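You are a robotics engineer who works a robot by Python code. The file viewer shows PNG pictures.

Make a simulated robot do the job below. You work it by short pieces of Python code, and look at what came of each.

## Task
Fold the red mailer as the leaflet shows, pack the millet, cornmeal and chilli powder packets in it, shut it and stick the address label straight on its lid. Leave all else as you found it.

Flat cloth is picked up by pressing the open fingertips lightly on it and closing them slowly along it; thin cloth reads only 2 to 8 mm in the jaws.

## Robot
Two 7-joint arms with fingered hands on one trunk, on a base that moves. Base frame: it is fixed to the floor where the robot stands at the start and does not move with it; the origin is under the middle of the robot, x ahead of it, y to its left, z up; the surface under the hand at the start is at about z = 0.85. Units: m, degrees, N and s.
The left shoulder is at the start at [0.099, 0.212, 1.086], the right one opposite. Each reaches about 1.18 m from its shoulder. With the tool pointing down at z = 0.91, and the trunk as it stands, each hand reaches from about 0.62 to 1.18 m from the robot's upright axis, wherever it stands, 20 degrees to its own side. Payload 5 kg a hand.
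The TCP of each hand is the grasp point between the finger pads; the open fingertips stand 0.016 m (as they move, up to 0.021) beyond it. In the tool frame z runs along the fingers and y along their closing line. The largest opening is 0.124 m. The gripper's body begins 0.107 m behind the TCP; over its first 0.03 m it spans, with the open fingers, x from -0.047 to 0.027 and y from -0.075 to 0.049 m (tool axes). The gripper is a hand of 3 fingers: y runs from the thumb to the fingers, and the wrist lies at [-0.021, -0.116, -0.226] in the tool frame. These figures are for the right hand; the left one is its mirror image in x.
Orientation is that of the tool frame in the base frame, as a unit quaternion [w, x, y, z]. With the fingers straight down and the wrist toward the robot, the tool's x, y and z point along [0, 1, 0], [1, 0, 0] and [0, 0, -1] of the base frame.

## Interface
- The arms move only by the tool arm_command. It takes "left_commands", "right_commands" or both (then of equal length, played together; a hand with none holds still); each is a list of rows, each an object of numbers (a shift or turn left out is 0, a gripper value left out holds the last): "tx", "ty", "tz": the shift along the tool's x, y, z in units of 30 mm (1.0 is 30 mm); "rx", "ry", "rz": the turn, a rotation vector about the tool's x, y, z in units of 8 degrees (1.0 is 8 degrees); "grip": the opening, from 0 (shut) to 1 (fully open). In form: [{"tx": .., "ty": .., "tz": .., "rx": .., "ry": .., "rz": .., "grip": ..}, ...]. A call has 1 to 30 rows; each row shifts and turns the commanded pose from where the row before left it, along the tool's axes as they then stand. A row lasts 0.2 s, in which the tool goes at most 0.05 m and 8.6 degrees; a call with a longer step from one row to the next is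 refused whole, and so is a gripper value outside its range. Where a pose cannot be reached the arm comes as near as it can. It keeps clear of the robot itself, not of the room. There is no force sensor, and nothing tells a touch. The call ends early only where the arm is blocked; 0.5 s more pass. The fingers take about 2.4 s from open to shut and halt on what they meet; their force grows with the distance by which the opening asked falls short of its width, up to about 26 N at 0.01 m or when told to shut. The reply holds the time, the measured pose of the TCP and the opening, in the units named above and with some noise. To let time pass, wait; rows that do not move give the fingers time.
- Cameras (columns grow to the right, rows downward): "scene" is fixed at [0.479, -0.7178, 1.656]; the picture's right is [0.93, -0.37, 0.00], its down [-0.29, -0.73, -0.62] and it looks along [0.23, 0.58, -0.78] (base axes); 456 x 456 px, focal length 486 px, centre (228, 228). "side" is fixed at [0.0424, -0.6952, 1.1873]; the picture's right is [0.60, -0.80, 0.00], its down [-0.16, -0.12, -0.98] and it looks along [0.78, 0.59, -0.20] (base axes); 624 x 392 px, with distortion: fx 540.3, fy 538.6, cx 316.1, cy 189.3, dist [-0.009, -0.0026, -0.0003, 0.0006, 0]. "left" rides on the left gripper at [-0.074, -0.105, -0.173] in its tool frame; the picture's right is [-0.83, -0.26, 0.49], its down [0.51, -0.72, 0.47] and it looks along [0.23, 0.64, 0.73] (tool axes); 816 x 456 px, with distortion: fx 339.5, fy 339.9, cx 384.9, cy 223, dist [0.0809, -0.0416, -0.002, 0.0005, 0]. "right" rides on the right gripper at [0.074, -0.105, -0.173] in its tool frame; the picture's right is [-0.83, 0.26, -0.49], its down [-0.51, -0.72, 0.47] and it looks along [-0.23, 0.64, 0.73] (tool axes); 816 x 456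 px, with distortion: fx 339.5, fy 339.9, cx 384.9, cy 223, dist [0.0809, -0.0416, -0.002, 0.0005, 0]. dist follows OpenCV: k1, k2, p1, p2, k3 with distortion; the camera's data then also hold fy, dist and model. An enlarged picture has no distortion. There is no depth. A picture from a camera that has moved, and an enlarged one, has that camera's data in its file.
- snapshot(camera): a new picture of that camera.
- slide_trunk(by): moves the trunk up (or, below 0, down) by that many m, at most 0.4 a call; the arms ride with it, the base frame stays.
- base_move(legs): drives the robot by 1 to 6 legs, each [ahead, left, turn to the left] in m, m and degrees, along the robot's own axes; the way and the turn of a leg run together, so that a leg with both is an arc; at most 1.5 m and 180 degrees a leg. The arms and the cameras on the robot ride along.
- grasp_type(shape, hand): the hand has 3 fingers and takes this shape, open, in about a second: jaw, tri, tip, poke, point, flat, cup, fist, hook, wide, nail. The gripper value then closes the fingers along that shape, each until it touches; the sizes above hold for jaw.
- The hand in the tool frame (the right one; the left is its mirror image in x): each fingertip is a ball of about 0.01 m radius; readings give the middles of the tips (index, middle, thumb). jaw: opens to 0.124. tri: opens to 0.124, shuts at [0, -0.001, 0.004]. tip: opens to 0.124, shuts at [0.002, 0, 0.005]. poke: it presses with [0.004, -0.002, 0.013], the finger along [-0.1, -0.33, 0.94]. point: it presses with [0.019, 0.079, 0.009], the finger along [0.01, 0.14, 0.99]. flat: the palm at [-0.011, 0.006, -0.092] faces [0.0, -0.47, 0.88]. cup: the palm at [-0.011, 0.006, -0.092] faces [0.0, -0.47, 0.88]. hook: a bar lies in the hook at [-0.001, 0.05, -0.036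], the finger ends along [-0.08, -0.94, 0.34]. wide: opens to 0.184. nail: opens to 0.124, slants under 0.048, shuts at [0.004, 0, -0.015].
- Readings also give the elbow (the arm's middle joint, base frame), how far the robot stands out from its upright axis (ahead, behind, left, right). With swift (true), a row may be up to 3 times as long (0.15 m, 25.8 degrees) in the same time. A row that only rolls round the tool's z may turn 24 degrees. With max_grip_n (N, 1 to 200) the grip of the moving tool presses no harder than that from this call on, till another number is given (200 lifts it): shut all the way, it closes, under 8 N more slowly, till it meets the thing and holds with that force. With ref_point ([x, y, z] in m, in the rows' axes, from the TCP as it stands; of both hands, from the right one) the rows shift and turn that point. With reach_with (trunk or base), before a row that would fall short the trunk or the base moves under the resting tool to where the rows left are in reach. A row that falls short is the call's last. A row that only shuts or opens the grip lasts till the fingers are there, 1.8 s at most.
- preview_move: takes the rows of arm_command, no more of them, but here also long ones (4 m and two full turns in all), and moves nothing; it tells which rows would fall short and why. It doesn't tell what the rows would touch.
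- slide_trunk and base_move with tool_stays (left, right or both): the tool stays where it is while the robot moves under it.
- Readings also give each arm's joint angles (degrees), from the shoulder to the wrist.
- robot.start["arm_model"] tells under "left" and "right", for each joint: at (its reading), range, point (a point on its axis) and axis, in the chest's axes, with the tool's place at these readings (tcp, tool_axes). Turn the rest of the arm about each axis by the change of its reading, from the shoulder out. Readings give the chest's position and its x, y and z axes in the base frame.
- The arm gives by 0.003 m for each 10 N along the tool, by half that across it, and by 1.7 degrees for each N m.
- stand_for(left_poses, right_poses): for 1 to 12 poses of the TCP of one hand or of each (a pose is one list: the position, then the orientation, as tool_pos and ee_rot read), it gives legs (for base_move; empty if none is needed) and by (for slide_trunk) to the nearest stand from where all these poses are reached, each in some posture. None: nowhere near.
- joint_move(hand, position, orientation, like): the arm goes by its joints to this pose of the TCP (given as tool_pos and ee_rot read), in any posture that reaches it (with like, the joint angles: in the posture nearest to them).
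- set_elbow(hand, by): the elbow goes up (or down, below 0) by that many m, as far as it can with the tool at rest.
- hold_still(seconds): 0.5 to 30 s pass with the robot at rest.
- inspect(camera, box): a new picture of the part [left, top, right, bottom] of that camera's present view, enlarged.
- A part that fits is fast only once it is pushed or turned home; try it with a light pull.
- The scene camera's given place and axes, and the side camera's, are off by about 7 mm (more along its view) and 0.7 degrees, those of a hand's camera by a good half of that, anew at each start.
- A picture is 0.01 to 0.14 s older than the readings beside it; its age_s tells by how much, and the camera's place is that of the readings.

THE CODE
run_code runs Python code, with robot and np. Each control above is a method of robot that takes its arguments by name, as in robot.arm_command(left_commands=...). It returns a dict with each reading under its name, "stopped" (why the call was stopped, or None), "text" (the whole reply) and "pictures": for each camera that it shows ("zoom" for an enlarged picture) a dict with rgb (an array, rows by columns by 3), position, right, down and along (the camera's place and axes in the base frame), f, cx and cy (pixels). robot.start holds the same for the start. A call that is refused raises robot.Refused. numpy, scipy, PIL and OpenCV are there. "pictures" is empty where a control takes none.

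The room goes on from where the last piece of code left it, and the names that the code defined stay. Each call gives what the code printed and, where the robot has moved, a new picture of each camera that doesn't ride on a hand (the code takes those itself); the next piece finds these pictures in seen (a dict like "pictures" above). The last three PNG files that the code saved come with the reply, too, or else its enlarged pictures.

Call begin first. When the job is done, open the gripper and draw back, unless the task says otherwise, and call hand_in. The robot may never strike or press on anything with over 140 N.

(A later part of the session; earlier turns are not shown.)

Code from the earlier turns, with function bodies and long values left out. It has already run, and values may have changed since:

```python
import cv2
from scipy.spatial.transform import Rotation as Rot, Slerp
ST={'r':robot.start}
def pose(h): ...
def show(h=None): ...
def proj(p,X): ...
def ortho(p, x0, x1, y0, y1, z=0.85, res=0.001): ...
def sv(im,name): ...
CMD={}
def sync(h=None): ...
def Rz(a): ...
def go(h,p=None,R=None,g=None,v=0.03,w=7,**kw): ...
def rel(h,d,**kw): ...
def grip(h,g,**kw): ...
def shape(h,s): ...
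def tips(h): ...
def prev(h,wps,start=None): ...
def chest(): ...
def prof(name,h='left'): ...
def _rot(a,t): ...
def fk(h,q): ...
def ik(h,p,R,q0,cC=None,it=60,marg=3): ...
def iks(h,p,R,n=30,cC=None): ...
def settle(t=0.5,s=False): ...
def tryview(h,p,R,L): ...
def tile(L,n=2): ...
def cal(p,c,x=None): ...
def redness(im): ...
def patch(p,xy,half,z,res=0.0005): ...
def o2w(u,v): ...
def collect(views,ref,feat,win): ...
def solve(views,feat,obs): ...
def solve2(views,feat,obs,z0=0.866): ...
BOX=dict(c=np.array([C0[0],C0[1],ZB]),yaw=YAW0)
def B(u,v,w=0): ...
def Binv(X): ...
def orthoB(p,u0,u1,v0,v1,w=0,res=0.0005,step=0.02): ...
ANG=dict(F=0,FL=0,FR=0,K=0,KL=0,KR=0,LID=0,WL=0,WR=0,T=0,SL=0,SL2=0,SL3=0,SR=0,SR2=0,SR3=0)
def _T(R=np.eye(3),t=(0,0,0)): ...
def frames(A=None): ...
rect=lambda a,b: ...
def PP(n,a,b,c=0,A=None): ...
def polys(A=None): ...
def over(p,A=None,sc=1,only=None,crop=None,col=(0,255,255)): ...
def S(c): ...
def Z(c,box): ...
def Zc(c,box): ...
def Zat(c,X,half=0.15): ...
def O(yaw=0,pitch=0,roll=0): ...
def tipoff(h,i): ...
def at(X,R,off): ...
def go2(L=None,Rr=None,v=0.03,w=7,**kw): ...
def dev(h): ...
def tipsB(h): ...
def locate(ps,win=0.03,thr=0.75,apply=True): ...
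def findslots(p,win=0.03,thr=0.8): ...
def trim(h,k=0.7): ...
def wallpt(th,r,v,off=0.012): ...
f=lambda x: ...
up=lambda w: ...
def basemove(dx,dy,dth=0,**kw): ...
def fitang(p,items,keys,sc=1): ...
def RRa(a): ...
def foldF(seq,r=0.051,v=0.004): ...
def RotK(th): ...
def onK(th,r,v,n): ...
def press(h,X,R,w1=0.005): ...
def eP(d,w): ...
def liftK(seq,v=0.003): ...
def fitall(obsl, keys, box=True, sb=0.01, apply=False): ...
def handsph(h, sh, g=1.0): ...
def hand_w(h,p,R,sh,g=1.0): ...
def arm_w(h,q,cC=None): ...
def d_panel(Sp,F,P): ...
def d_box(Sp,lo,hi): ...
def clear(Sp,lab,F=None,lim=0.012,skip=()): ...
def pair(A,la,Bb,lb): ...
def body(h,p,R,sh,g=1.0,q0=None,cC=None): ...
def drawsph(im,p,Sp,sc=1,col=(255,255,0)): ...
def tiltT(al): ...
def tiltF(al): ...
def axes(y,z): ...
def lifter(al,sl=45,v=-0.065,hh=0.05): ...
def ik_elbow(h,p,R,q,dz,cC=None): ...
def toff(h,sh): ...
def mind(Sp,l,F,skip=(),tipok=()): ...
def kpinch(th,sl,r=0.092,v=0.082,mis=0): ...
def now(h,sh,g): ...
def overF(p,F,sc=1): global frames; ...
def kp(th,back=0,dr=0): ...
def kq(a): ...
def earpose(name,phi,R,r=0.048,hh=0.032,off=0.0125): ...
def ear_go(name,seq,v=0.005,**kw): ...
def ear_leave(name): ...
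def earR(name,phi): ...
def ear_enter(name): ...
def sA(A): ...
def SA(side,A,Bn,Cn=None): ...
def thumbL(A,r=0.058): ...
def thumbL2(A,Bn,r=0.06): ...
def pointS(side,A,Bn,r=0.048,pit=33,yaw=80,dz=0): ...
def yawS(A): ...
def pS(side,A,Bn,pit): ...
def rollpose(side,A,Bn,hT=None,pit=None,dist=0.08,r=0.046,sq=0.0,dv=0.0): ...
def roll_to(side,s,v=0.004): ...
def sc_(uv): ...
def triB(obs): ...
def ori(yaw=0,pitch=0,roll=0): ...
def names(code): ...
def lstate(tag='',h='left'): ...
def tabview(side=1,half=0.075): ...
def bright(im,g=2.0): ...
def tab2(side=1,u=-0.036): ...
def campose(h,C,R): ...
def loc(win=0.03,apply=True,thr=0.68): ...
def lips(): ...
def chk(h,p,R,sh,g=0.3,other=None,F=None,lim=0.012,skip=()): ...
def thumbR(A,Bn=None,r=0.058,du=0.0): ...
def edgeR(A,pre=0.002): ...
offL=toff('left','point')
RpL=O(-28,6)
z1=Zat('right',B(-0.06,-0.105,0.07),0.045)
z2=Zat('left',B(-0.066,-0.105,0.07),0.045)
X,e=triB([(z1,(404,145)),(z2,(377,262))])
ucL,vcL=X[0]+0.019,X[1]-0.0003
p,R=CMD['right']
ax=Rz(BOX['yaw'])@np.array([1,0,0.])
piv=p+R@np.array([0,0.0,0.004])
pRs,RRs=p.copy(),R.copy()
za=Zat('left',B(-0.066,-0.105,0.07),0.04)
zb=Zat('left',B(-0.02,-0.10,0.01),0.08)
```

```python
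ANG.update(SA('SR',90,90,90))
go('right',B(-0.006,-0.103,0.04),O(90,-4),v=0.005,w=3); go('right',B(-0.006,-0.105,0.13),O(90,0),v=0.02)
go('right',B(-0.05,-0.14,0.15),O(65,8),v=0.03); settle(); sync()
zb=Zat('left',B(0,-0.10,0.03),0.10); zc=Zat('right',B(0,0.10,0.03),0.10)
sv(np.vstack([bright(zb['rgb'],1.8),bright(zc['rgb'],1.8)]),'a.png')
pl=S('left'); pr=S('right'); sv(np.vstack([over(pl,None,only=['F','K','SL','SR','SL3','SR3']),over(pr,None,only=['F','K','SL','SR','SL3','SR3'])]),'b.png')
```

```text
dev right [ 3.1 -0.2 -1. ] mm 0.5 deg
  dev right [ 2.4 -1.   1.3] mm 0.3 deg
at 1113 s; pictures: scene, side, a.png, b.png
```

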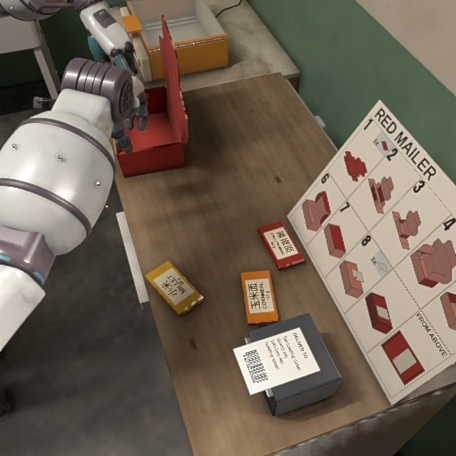

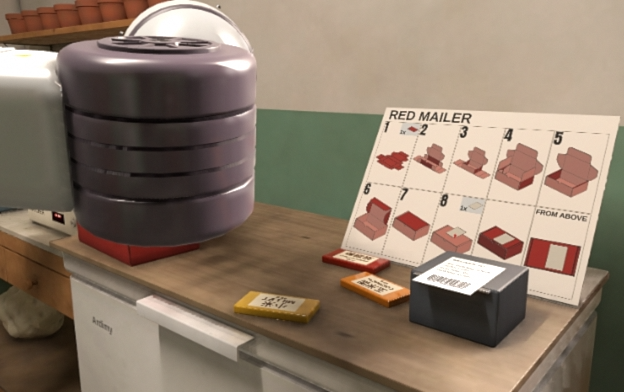

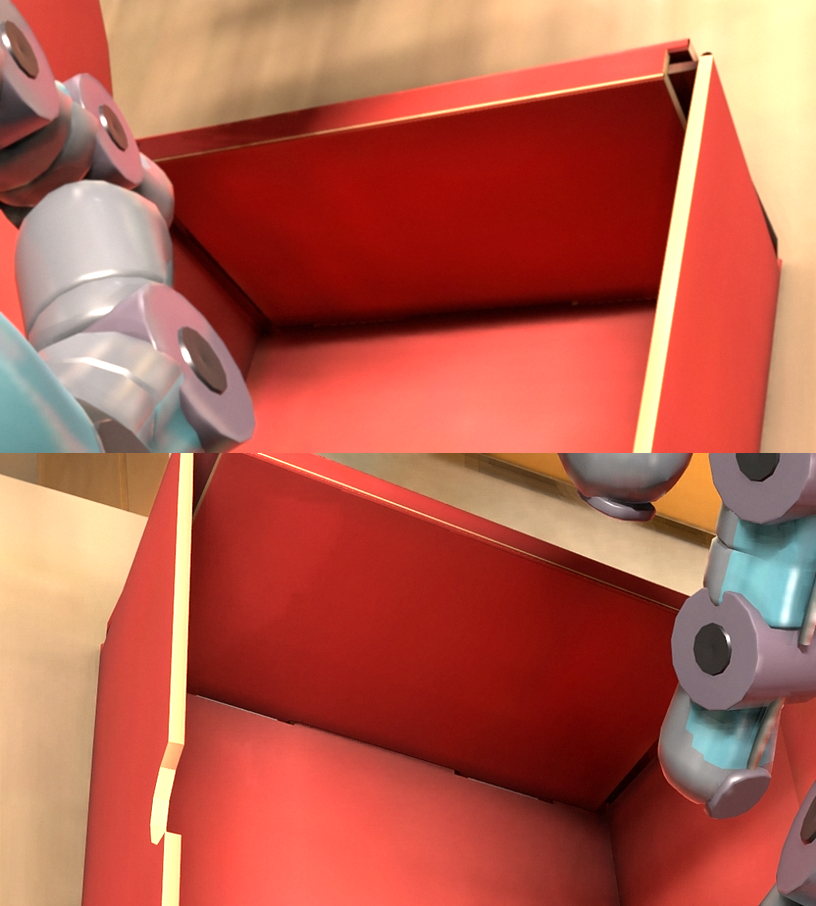

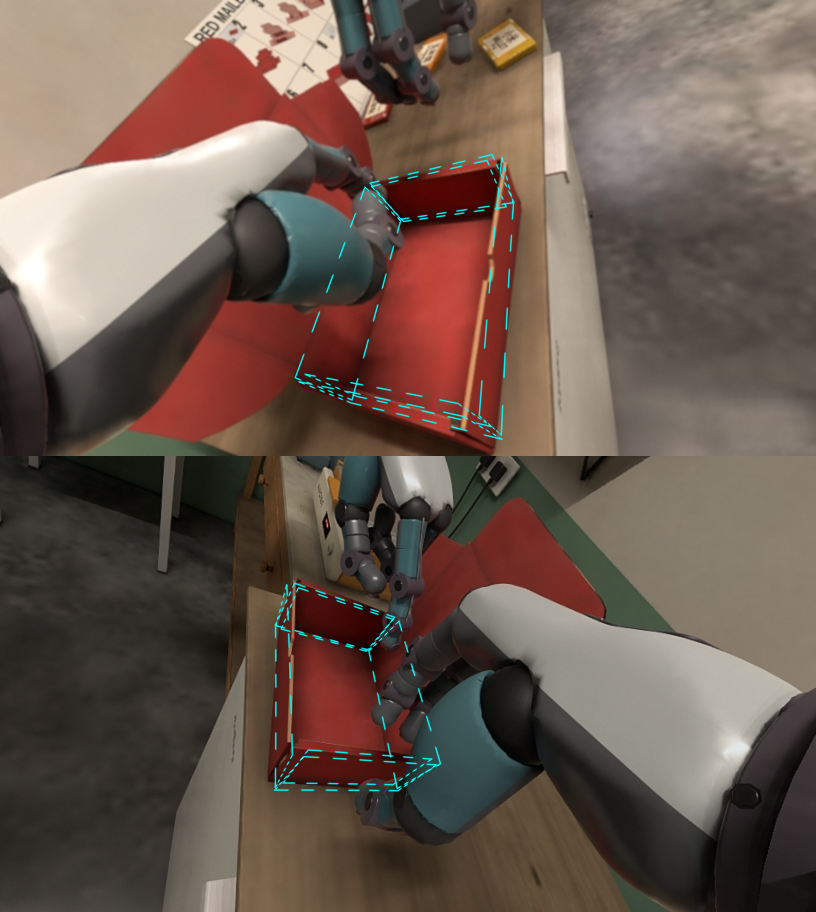

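```python
go2(L=(B(-0.08,0.10,0.17),O(-35,10)),Rr=(B(-0.10,-0.20,0.17),O(40,10)),v=0.03); settle(); sync()
zs=Zat('scene',B(0,0.0,0.04),0.16); zl=Zat('left',B(0,0,0.04),0.2); zr=Zat('right',B(0,0,0.04),0.2); zd=Zat('side',B(0,0,0.12),0.3)
only=['F','K','SL2','SR2','SR','SL','LID']
sv(over(zs,None,sc=2,only=only),'a.png'); sv(np.vstack([over(zl,None,only=only),over(zr,None,only=only)]),'b.png'); sv(over(zd,None,sc=1.5),'c.png')
```

```text
dev right [-3.1 -1.4  0.8] mm 0.1 deg
at 1116 s; pictures: scene, side, a.png, b.png, c.png
```

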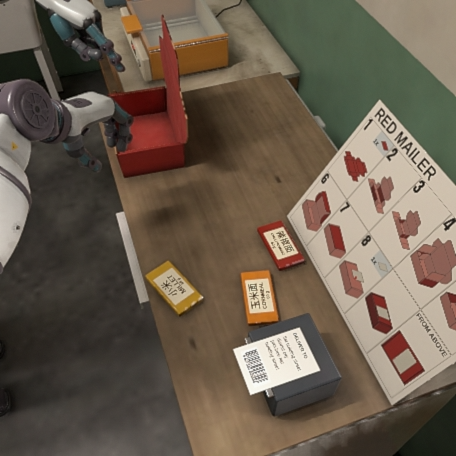

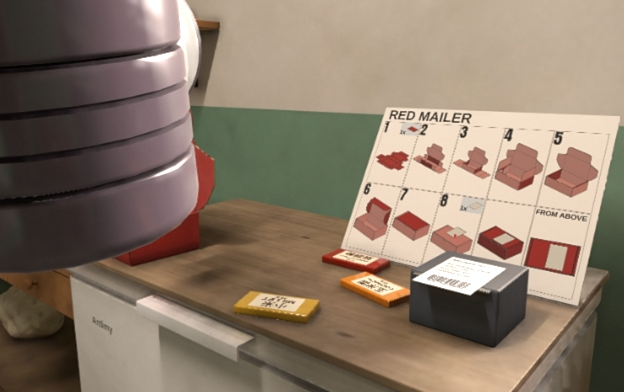

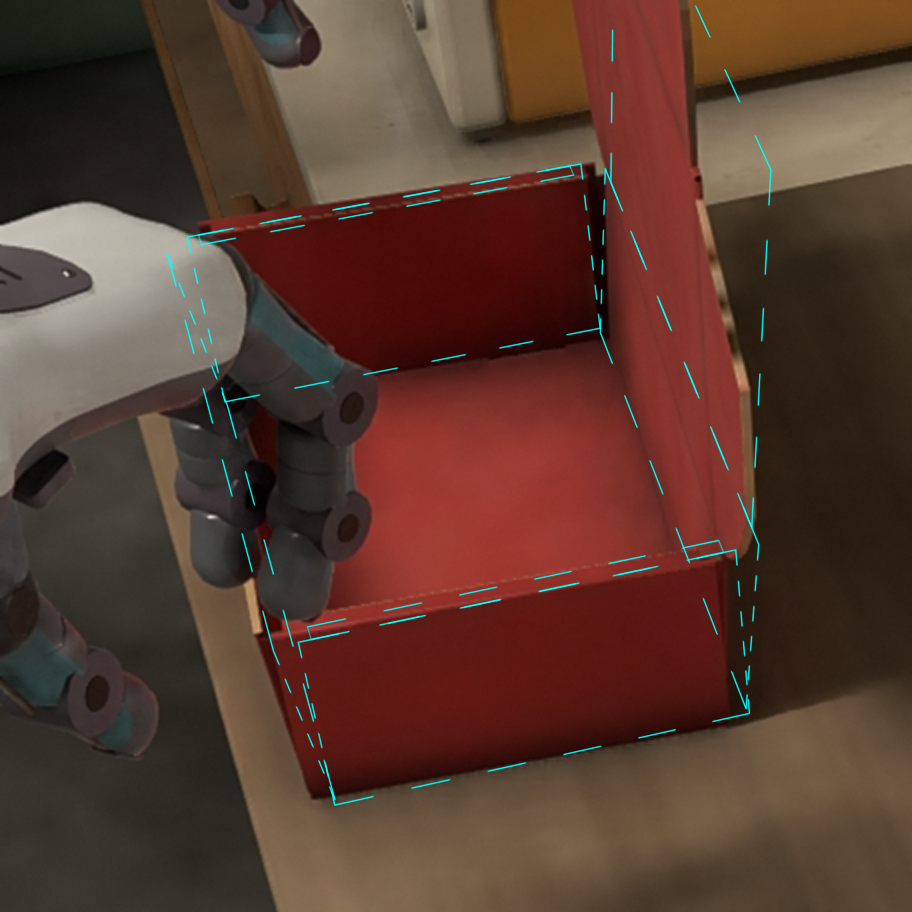

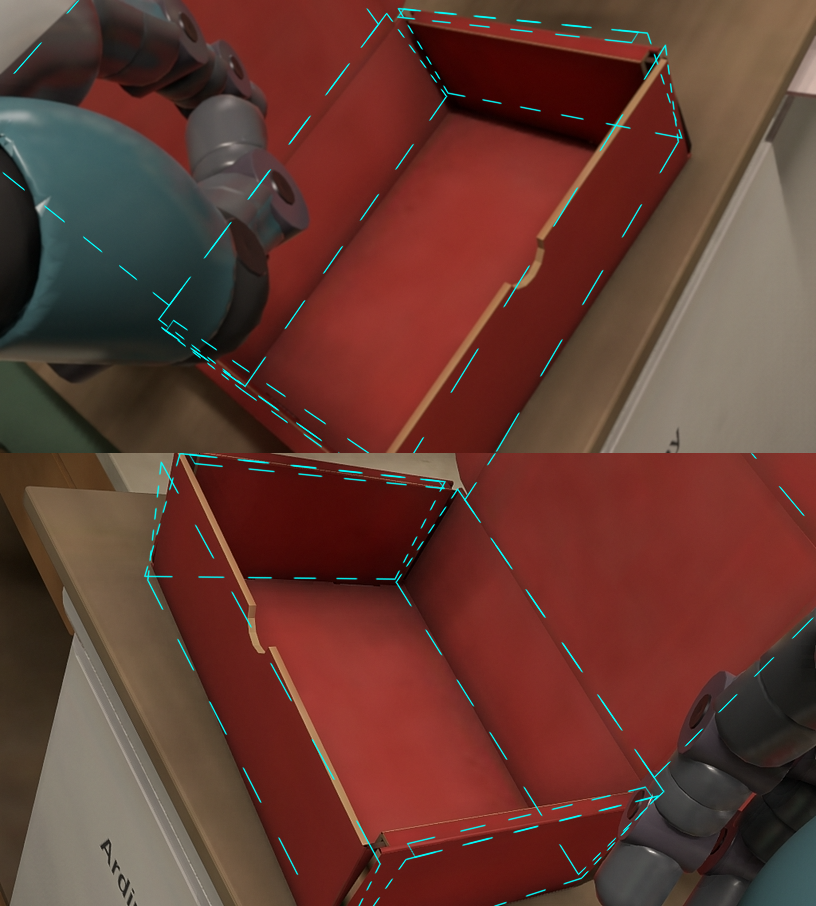

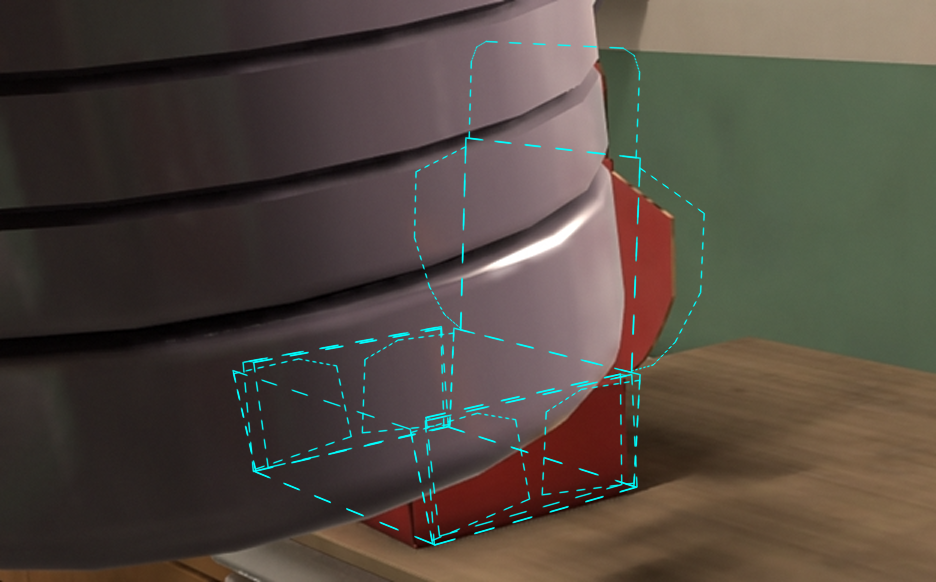

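```python
obsl=[(zs,2,[('SR',-0.003,-0.07,(313,797),-0.0015),('SR',-0.003,0.07,(728,718),-0.0015),('SR',0.072,-0.07,(274,634),-0.0015),('SR',0.072,0.07,(722,560),-0.0015),('SL',0.072,-0.07,(594,165),-0.0015),('SL',0.072,0.07,(200,222),-0.0015),('F',0.0675,0.1045,(258,633)),('LID',0.133,-0.098,(697,178)),('K',0.069,-0.1045,(744,552))]),
 (zl,1,[('SR',0.072,-0.07,(655,47),-0.0015),('F',0.0675,0.1045,(664,61)),('F',0.0675,0.011,(541,240)),('F',0.0675,-0.011,(508,286))]),
 (zr,1,[('F',0.0675,0.1045,(366,392)),('SL',0.072,-0.07,(453,29),-0.0015),('F',0.0675,-0.011,(252,150)),('F',0.0675,0.011,(273,195))])]
fitall(obsl,['F','K','LID'],apply=True); print(BOX)
sv(over(zs,None,sc=2),'a.png')
Rv=O(30,0); pv=np.array([0.66,-0.26,1.10]); print(chk('right',pv,Rv,'jaw',0.3,lim=0.03)); print(prev('right',[(pv,Rv)]))
```

```text
{'F': 86.1, 'K': 81.9, 'LID': 9.6} box [ 0.0001  0.0043 -3.2762] res mm [-0.   1.2  1.2  2.6 -0.1 -0.9 -1.8 -1.4  0.6 -2.7 -0.1 -1.8  1.1  1.   0.4  2.2 -0.4 -0.2 -0.4 -0.2 -1.2  0.9 -1.2 -0.1 -0.5 -0.6 -1.4  0.6 -0.6 -1.1 -0.8
  3.  -1.4  1.2]
{'c': array([0.6403, 0.1858, 0.8659]), 'yaw': np.float64(-7.271146623167089)}
[True, [122.0, 72.0, -73.0, 97.0, 91.0, -70.0, 2.0], {}]
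every row is in reach
right fingertips at the last pose, as now bent (base frame): [[0.684, -0.241, 1.093], [0.693, -0.263, 1.093], [0.635, -0.271, 1.095]]
at 1116 s; pictures: scene, side, a.png
```

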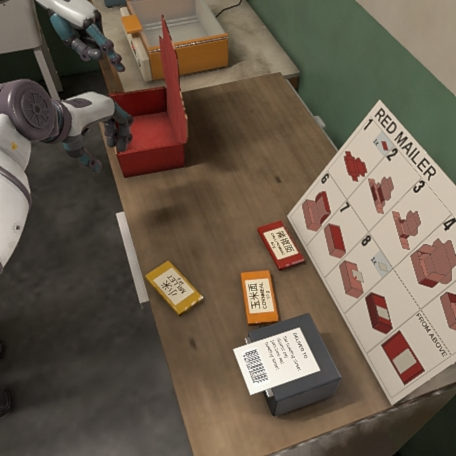

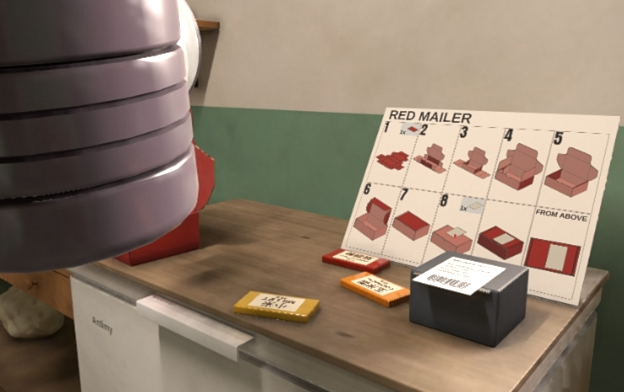

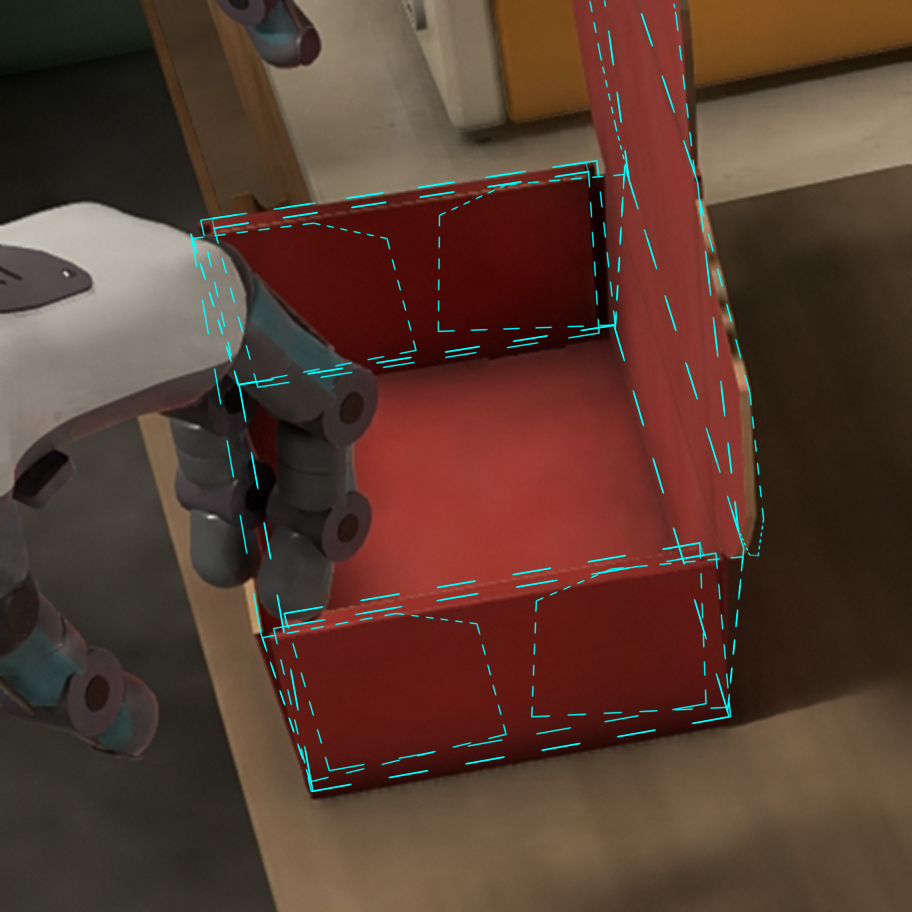

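```python
ANG.update({'K':86,'LID':3})
go('right',B(-0.03,-0.09,0.13),O(65,8),v=0.03)
RpL=O(-30,6); print(chk('left',at(B(-0.02,0.1005,0.08),RpL,offL),RpL,'point',1,(*CMD['right'],'jaw',0.3),lim=0.02))
go('left',at(B(-0.02,0.101,0.115),RpL,offL),RpL,v=0.02); go('left',at(B(-0.02,0.101,0.088),RpL,offL),RpL,v=0.006); settle(); print(tipsB('left')[0],dev('left'))
z1=Zat('left',B(-0.04,0.103,0.072),0.05); z2=Zat('right',B(-0.03,0.10,0.045),0.09)
sv(np.vstack([over(z1,None,only=['SL2','F']),over(z2,None,only=['SL2','F'])]),'a.png')
```

```text
dev right [ 1.5  1.8 -3. ] mm 0.2 deg
[True, [81.0, 55.0, -46.0, 122.0, 63.0, -68.0, 19.0], {'FL': ('ixT', 7), 'SL': ('ixT', 1), 'SL2': ('ixT', -4), 'SL3': ('ixT', -3)}, ('ix1', 'ix1', 145)]
  dev left [1.8 1.7 0.6] mm 0.4 deg
[-0.0182  0.1041  0.0879] [1.7 1.6 0.7]
at 1122 s; pictures: scene, side, a.png
```

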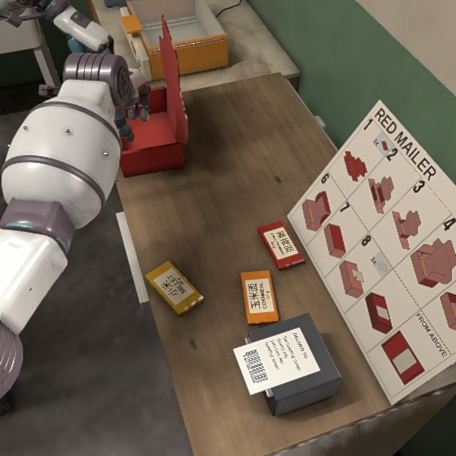

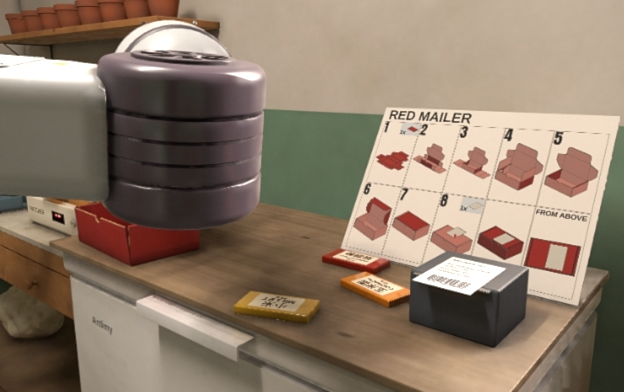

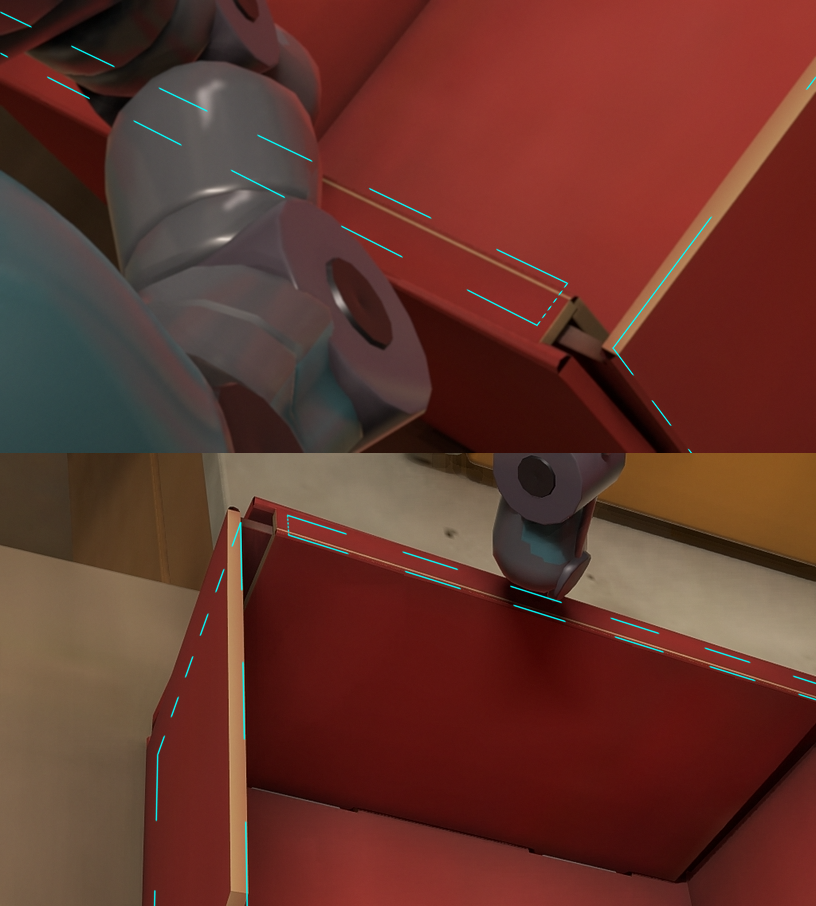

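```python
ims=[]
def lipsR(): return bright(Zat('right',B(-0.01,0.10,0.005),0.06)['rgb'],2.0)[120:360]
ims.append(lipsR())
go('left',at(B(-0.02,0.0985,0.086),RpL,offL),RpL,v=0.002)
for w_ in [0.074,0.062,0.052]:
    ok=go('left',at(B(-0.021,0.0985,w_),RpL,offL),RpL,v=0.002); settle()
    print(w_,ok,tipsB('left')[0].tolist(),dev('left'))
    if not ok: break
settle(1); ims.append(lipsR())
go('left',at(B(-0.021,0.0985,0.095),RpL,offL),RpL,v=0.003); settle(); ims.append(lipsR())
z1=Zat('left',B(-0.05,0.103,0.072),0.04)
sv(np.vstack(ims+[np.asarray(z1['rgb'])]).astype(np.uint8),'a.png')
```

```text
0.074 True [-0.0193, 0.0987, 0.0751] [0.8 0.6 0.4]
0.062 True [-0.0203, 0.0996, 0.0599] [ 1.   1.  -1.4]
0.052 True [-0.0208, 0.1007, 0.0502] [ 0.1  1.6 -1.2]
at 1134 s; pictures: scene, side, a.png
```

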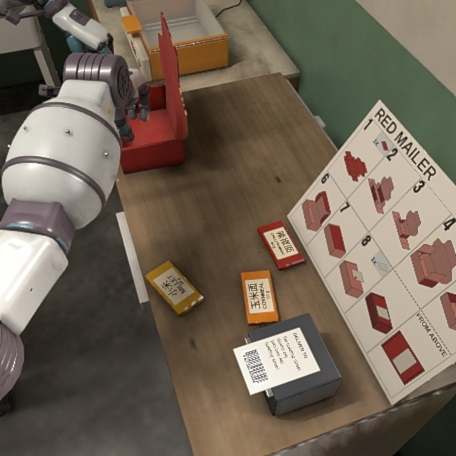

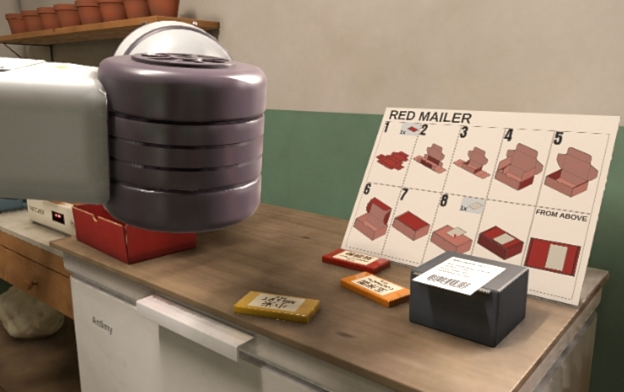

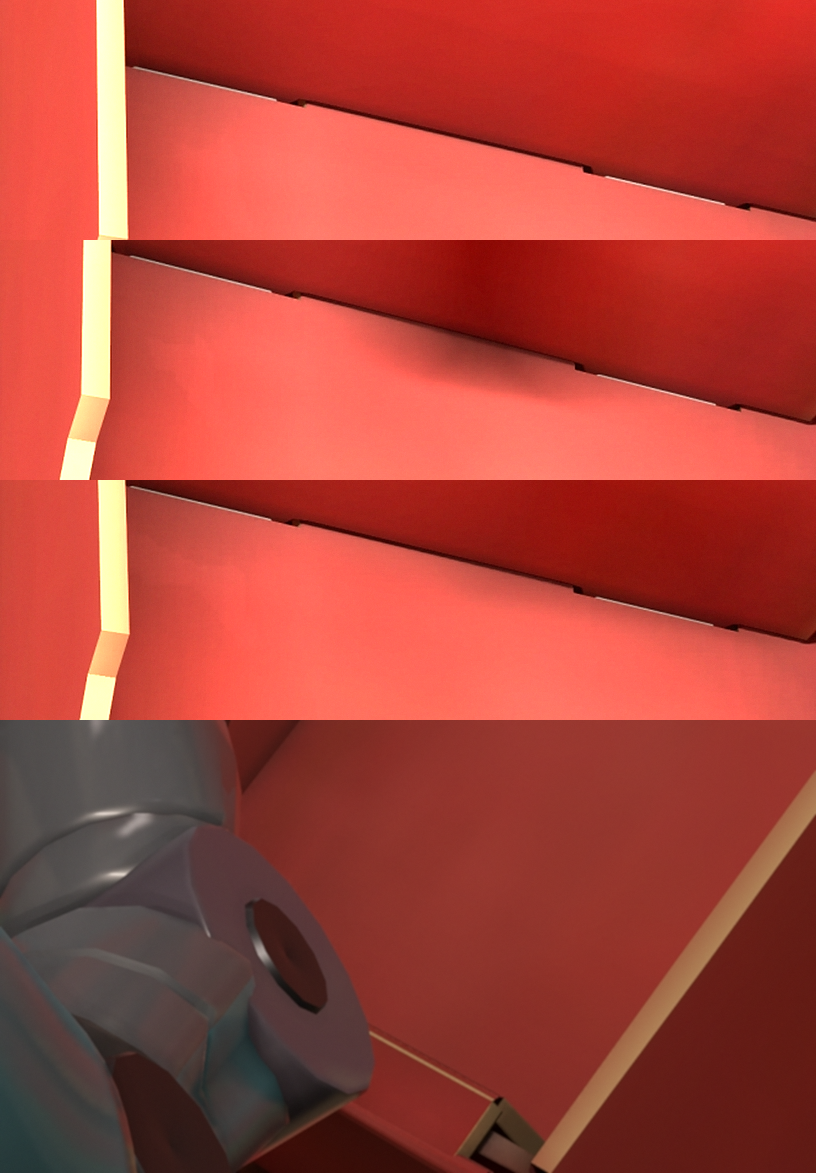

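```python
z1=Zat('left',B(-0.06,0.112,0.072),0.045); z2=Zat('right',B(-0.06,0.112,0.07),0.045); sv(tile([z1,z2],1),'a.png')
```

```text
at 1134 s; pictures: a.png
```

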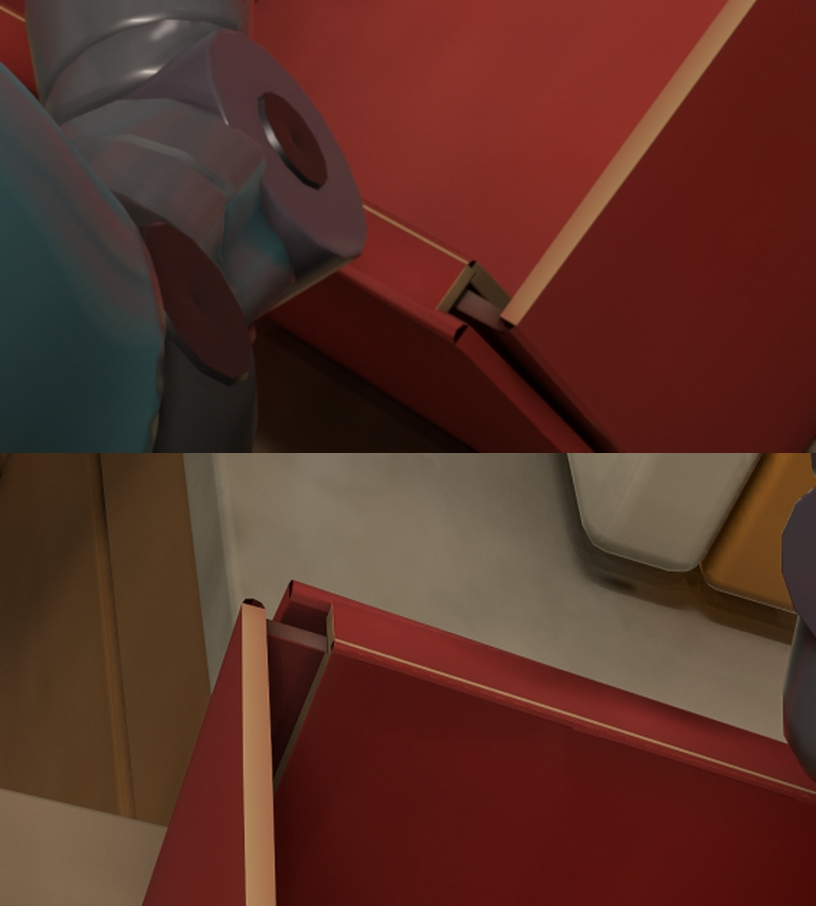

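```python
print(triB([(z1,(472,263)),(z2,(332,647-453))]))
go('left',at(B(-0.03,0.11,0.14),RpL,offL),RpL,v=0.02); go('left',B(-0.09,0.11,0.18),O(-35,10),v=0.03)
go('right',B(-0.06,-0.14,0.19),O(50,5),v=0.03)
go('right',np.array([0.70,-0.27,1.06]),ori(20,0),v=0.04); settle(); sync()
pr=S('right'); zs=Zat('scene',np.array([0.69,-0.25,0.87]),0.2)
sv(ortho(pr,0.50,0.90,-0.42,-0.12,0.877,0.0005),'a.png'); sv(ortho(zs,0.50,0.90,-0.42,-0.12,0.877,0.0005),'b.png'); sv(np.asarray(pr['rgb']).astype(np.uint8),'c.png'); show()
```

```text
(array([-0.0689,  0.112 ,  0.0716]), array([0.3, 0.3]))
  dev right [ 2.6  1.2 -1.5] mm 0.5 deg
  dev right [ 3.   0.1 -2.4] mm 0.5 deg
left p [0.5654 0.3048 1.0457] y [ 0.73 -0.66  0.17] z [ 0.13 -0.11 -0.99] open 0.0 point J [90.2, 51.8, -43.7, 125.2, 69.2, -74.0, 20.3] elb [0.2655, 0.7582, 1.0469]
right p [ 0.703  -0.27    1.0574] y [0.94 0.34 0.  ] z [-0.    0.01 -1.  ] open 0.0371 jaw J [116.8, 69.1, -72.9, 91.3, 87.5, -66.3, 2.6] elb [0.1895, -0.459, 1.1814]
t 1139.9 base [-0.1008, 0.1885, 0.5] trunk [-0.38, 0.184]
at 1140 s; pictures: scene, side, a.png, b.png, c.png
```

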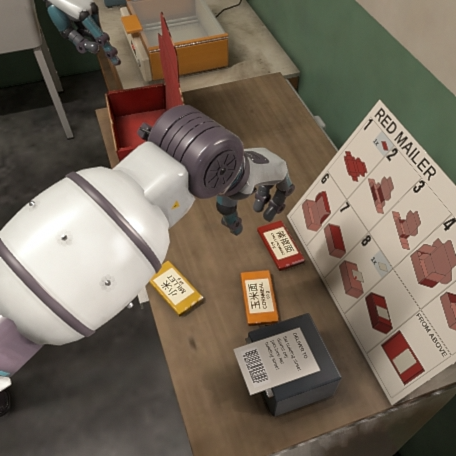

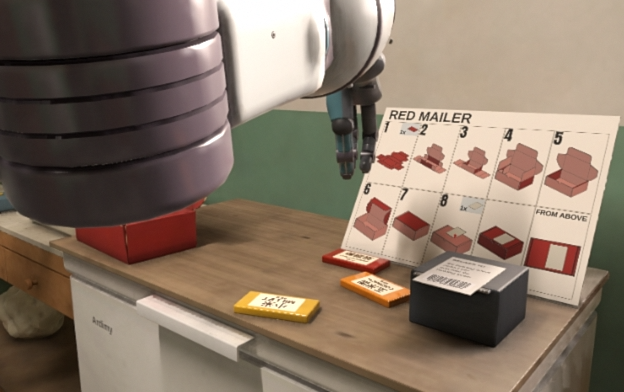

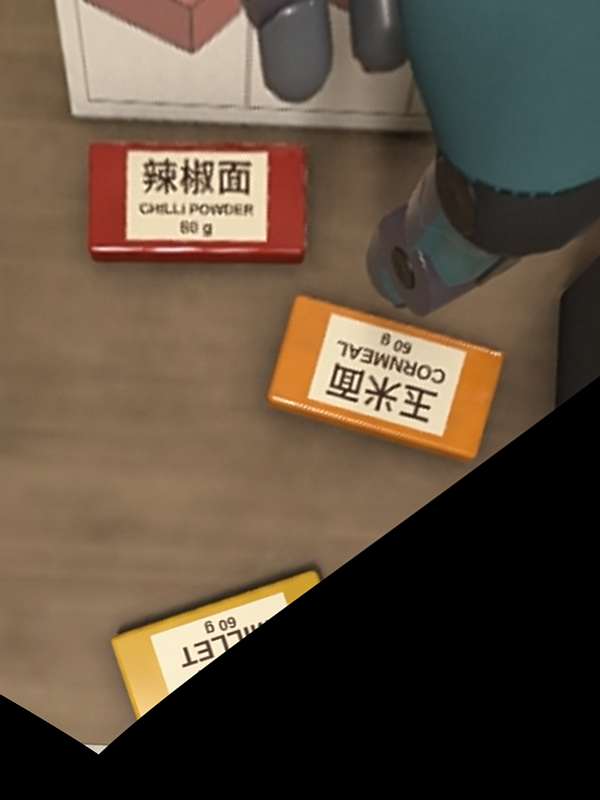

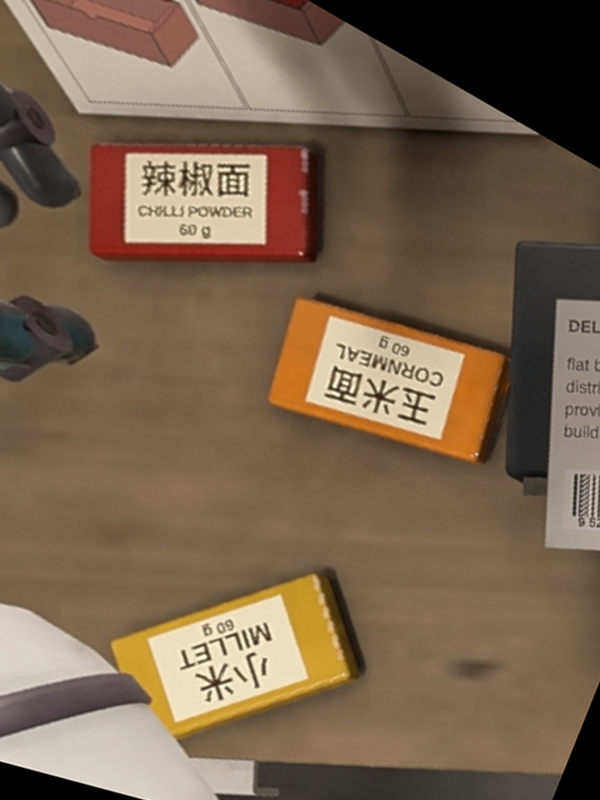

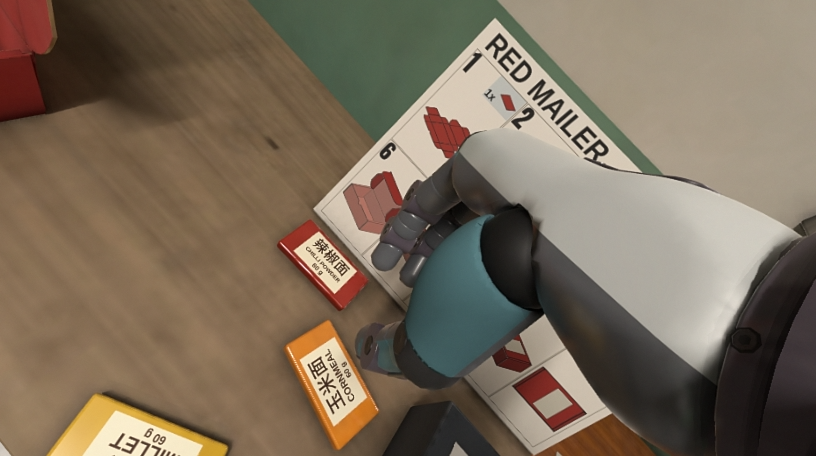

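```python
PK={'millet':(np.array([0.5712,-0.2353]),18.0),'corn':(np.array([0.711,-0.3133]),-15.5),'chilli':(np.array([0.8012,-0.2188]),90.3)}
def goa(h,p,R=None,v=0.02,w=7):
    go(h,p,R,v=v,w=w); settle(); a=pose(h)[0]; settle(); b,Rb=pose(h)
    Rt=CMD[h][1]; CMD[h]=((a+b)/2,Rt); go(h,p,Rt,v=0.005)
def pkpose(n,z): c,a=PK[n]; R=ori(a,0); return at(np.r_[c,z],R,(-0.002,0,0)),R
BOX['c']=B(-0.003,0.008); BOX['yaw']-=1.0
p,R=pkpose('millet',0.93); print(chk('right',*pkpose('millet',0.8775),'jaw',0.65,lim=0.02))
grip('right',0.68); go('right',p+up(0.08),R,v=0.04); goa('right',p,R); settle(); print(dev('right'),ST['r']['right_fingertips'])
pr=S('right'); zs=Zat('scene',B(0,0,0.07),0.17); zl=Zat('left',B(0,0,0.04),0.2)
def pkov(p,n,sc=1):
    c,a=PK[n]; a=a if n!='chilli' else a-90; Q=np.array([[0.027,0.054],[-0.027,0.054],[-0.027,-0.054],[0.027,-0.054]])@Rz(a)[:2,:2].T+c
    im=np.asarray(p['rgb']).astype(np.uint8).copy(); uv=proj(p,np.c_[Q,np.full(4,0.877)])
    for q in uv: cv2.drawMarker(im,tuple(q.round().astype(int).tolist()),(0,255,255),cv2.MARKER_CROSS,10,1)
    return im
only=['F','K','SL2','SR2','SR','SL','LID']
sv(np.vstack([pkov(pr,'millet'),over(zl,None,only=only)]),'a.png'); sv(over(zs,None,sc=2,only=only),'b.png')
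```

```text
[True, [102.0, 83.0, -80.0, 115.0, 73.0, -47.0, 19.0], {'table': ('mdT', 0), 'handle': ('thT', 15), 'millet': ('ixT', -9), 'corn': ('md1', 18)}]
  dev right [ 0.6 -0.7  3.3] mm 0.5 deg
[-1.5  0.3 -1.7] [[0.0079, 0.0522, 0.0052], [-0.0153, 0.0523, 0.0054], [0.0001, -0.0527, 0.0045]]
at 1146 s; pictures: scene, side, a.png, b.png
```

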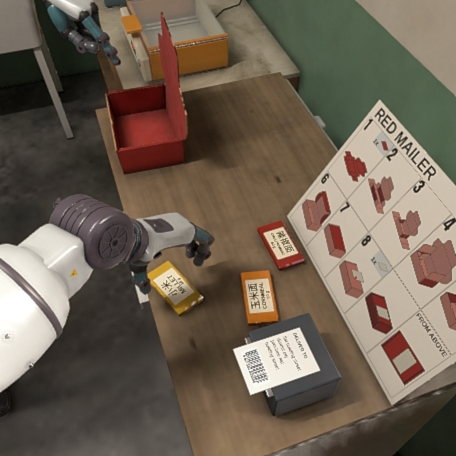

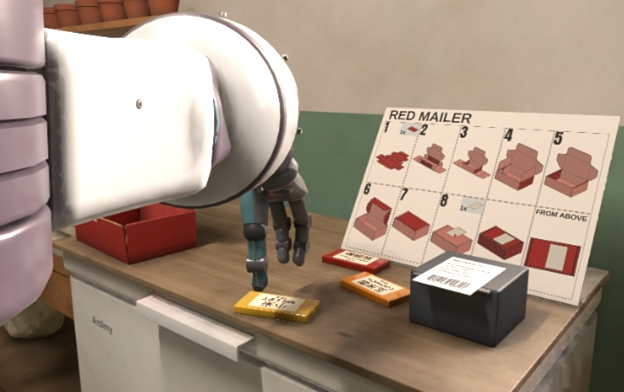

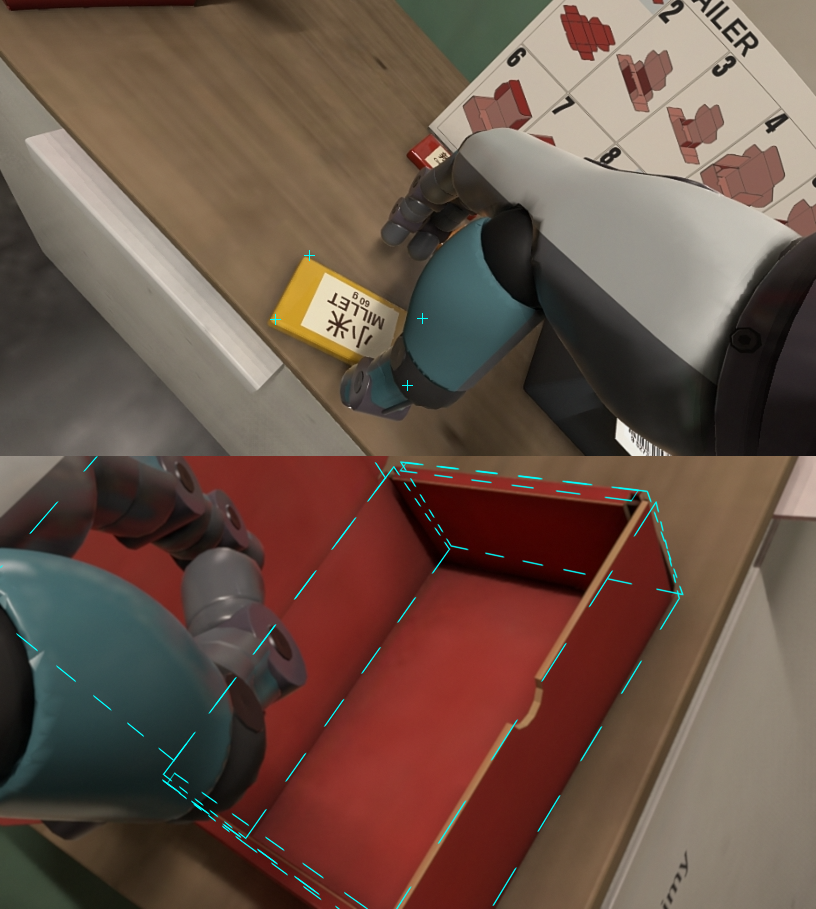

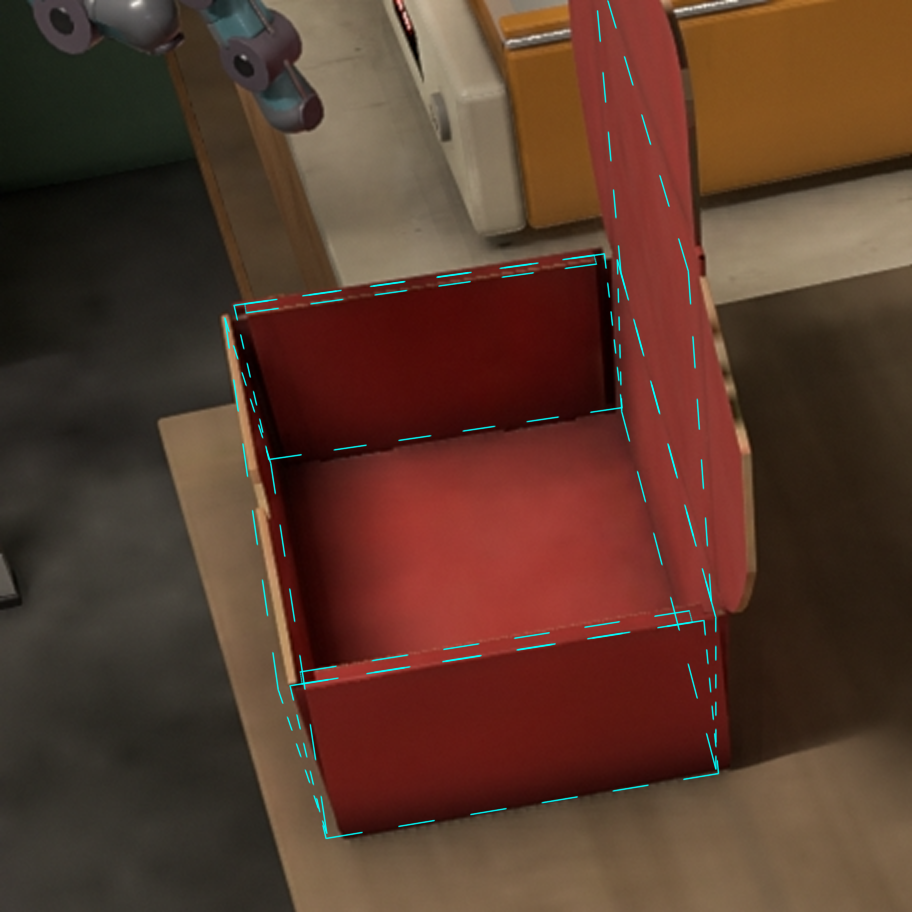

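```python
obsl=[(zs,2,[('SR',-0.003,-0.07,(340,835),-0.0015),('SR',-0.003,0.07,(731,766),-0.0015),('SR',0.072,-0.07,(305,685),-0.0015),('SL',0.072,-0.07,(603,248),-0.0015),('SL',0.072,0.07,(235,303),-0.0015),('F',0.0675,0.1045,(293,682)),('F',0.0675,-0.1045,(225,316)),('LID',0.133,-0.098,(702,262))]),
 (zl,1,[('SR',0.072,-0.07,(644,35),-0.0015),('F',0.0675,0.1045,(650,43)),('F',0.0675,0.011,(540,226)),('F',0.0675,-0.011,(510,269))])]
fitall(obsl,['F','LID'],apply=True); print(BOX)
for yaw in [90,82]:
  for w_ in [0.012,0.06,0.12]:
    R=O(yaw,0); print(yaw,w_,chk('right',at(B(0.002,0,w_),R,(-0.002,0,0)),R,'jaw',0.6,(*pose('left'),'point',1),lim=0.02,skip=('floor','table')))
p,R=pkpose('millet',0.8785); go('right',p,R,v=0.008); settle(); print(tips('right').round(4).tolist(),dev('right'))
grip('right',0.0,max_grip_n=10); settle(1.0); print(ST['r']['right_opening'],ST['r']['right_fingertips'],dev('right'))
go('right',p+up(0.03),v=0.006); settle(); print(ST['r']['right_opening'])
sv(tile([S('right')],1),'a.png'); sv(np.asarray(Zat('side',p+up(0.03),0.12)['rgb']).astype(np.uint8),'b.png')
```

```text
{'F': 85.8, 'LID': 2.6} box [0.0025 0.0022 1.0682] res mm [-0.4  2.7 -0.8  2.4 -0.9 -0.5 -0.4 -1.1 -0.7 -1.  -1.1  2.3 -0.1  1.2  0.1  0.9 -3.1 -0.8 -1.8  2.8 -0.7 -0.6  0.3  0.3]
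{'c': array([0.6409, 0.1963, 0.8659]), 'yaw': np.float64(-7.202964048477883)}
90 0.012 [True, [105.0, 36.0, -78.0, 95.0, 95.0, -61.0, -29.0], {'LID': ('J6', -1), 'T': ('J6', -6), 'WR': ('J6', 0), 'SL3': ('md0', 19)}, ('palm', 'ixT', 49)]
90 0.06 [True, [108.0, 36.0, -76.0, 96.0, 96.0, -64.0, -27.0], {'T': ('J6', 0)}, ('palm', 'ixT', 13)]
90 0.12 [True, [111.0, 36.0, -73.0, 96.0, 98.0, -68.0, -26.0], {}, ('ix0', 'ixT', 0)]
82 0.012 [True, [105.0, 37.0, -78.0, 98.0, 89.0, -58.0, -18.0], {'LID': ('J6', 13), 'T': ('J6', 8), 'WR': ('J6', 14)}, ('palm', 'ixT', 48)]
82 0.06 [True, [107.0, 37.0, -76.0, 99.0, 90.0, -62.0, -17.0], {'T': ('J6', 13)}, ('palm', 'ixT', 14)]
82 0.12 [True, [111.0, 37.0, -73.0, 99.0, 93.0, -66.0, -15.0], {}, ('ix0', 'ixT', 7)]
[[0.6175, -0.2084, 0.8723], [0.6247, -0.2311, 0.8725], [0.5204, -0.2489, 0.873]] [-0.2  1.1 -1. ]
0.0499 [[0.0077, 0.0336, 0.0046], [-0.0161, 0.0345, 0.0054], [0.001, -0.0376, 0.0041]] [-0.3  1.3 -0.5]
  dev right [-2.2  0.9 -1.8] mm 0.5 deg
0.05
at 1152 s; pictures: scene, side, a.png, b.png
```

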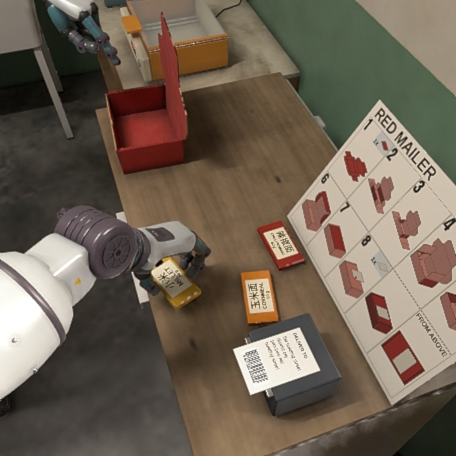

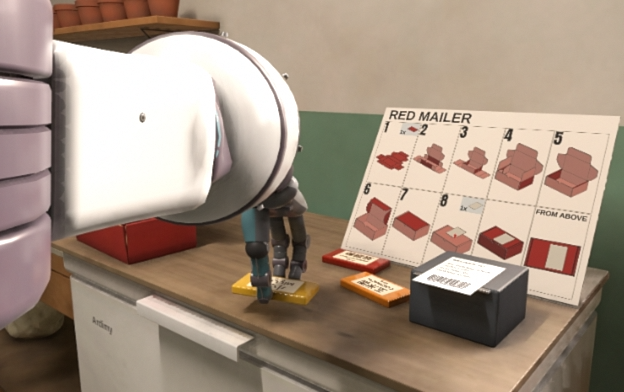

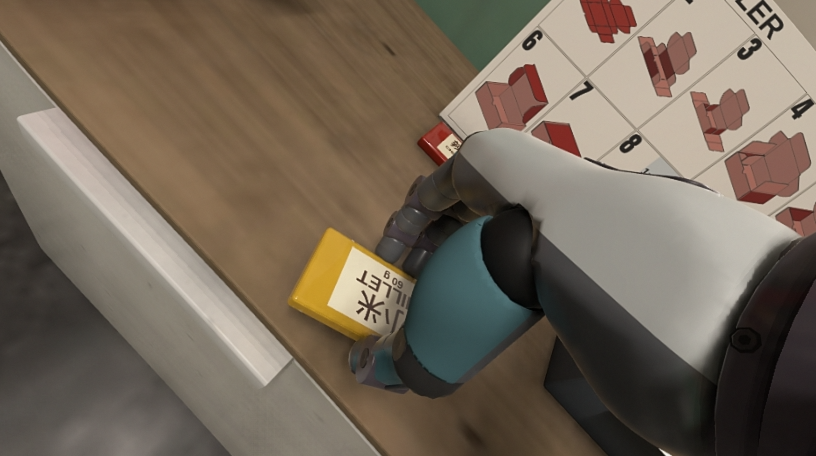

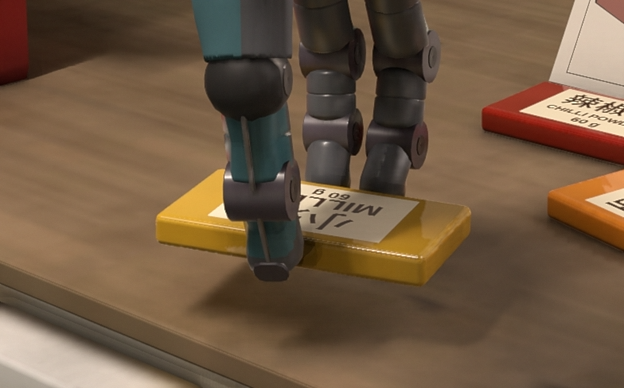

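```python
go2(L=(B(-0.14,0.22,0.2),O(-35,10)),Rr=(np.array([0.58,-0.2,1.0]),CMD['right'][1]),v=0.025)
Rq=O(80,0); pq=lambda w_,u_=0.001: at(B(u_,0,w_),Rq,(-0.002,0,0))
go('right',pq(0.14,-0.02)+np.array([0,-0.16,0]),O(70,0),v=0.025,w=5); go('right',pq(0.12,-0.006),Rq,v=0.02,w=5); goa('right',pq(0.095),Rq,v=0.01); settle()
print(tipsB('right').tolist())
zl=Zat('left',B(0,0,0.06),0.17); zd=Zat('side',B(0,0,0.08),0.2); pr=S('right')
sv(np.vstack([np.asarray(zl['rgb']),np.asarray(pr['rgb'])]).astype(np.uint8),'a.png')
sv(np.hstack([orthoB(pr,-0.1,0.1,-0.08,0.08,0.095+0.002,0.0005),orthoB(zl,-0.1,0.1,-0.08,0.08,0.095+0.002,0.0005)]),'b.png')
```

```text
dev right [-2.9  1.6 -1.7] mm 0.4 deg
  dev right [-3.9  1.5 -2.8] mm 0.3 deg
[[-0.0026, 0.0338, 0.0901], [0.0209, 0.0301, 0.09], [-0.0076, -0.0379, 0.0919]]
at 1163 s; pictures: scene, side, a.png, b.png
```

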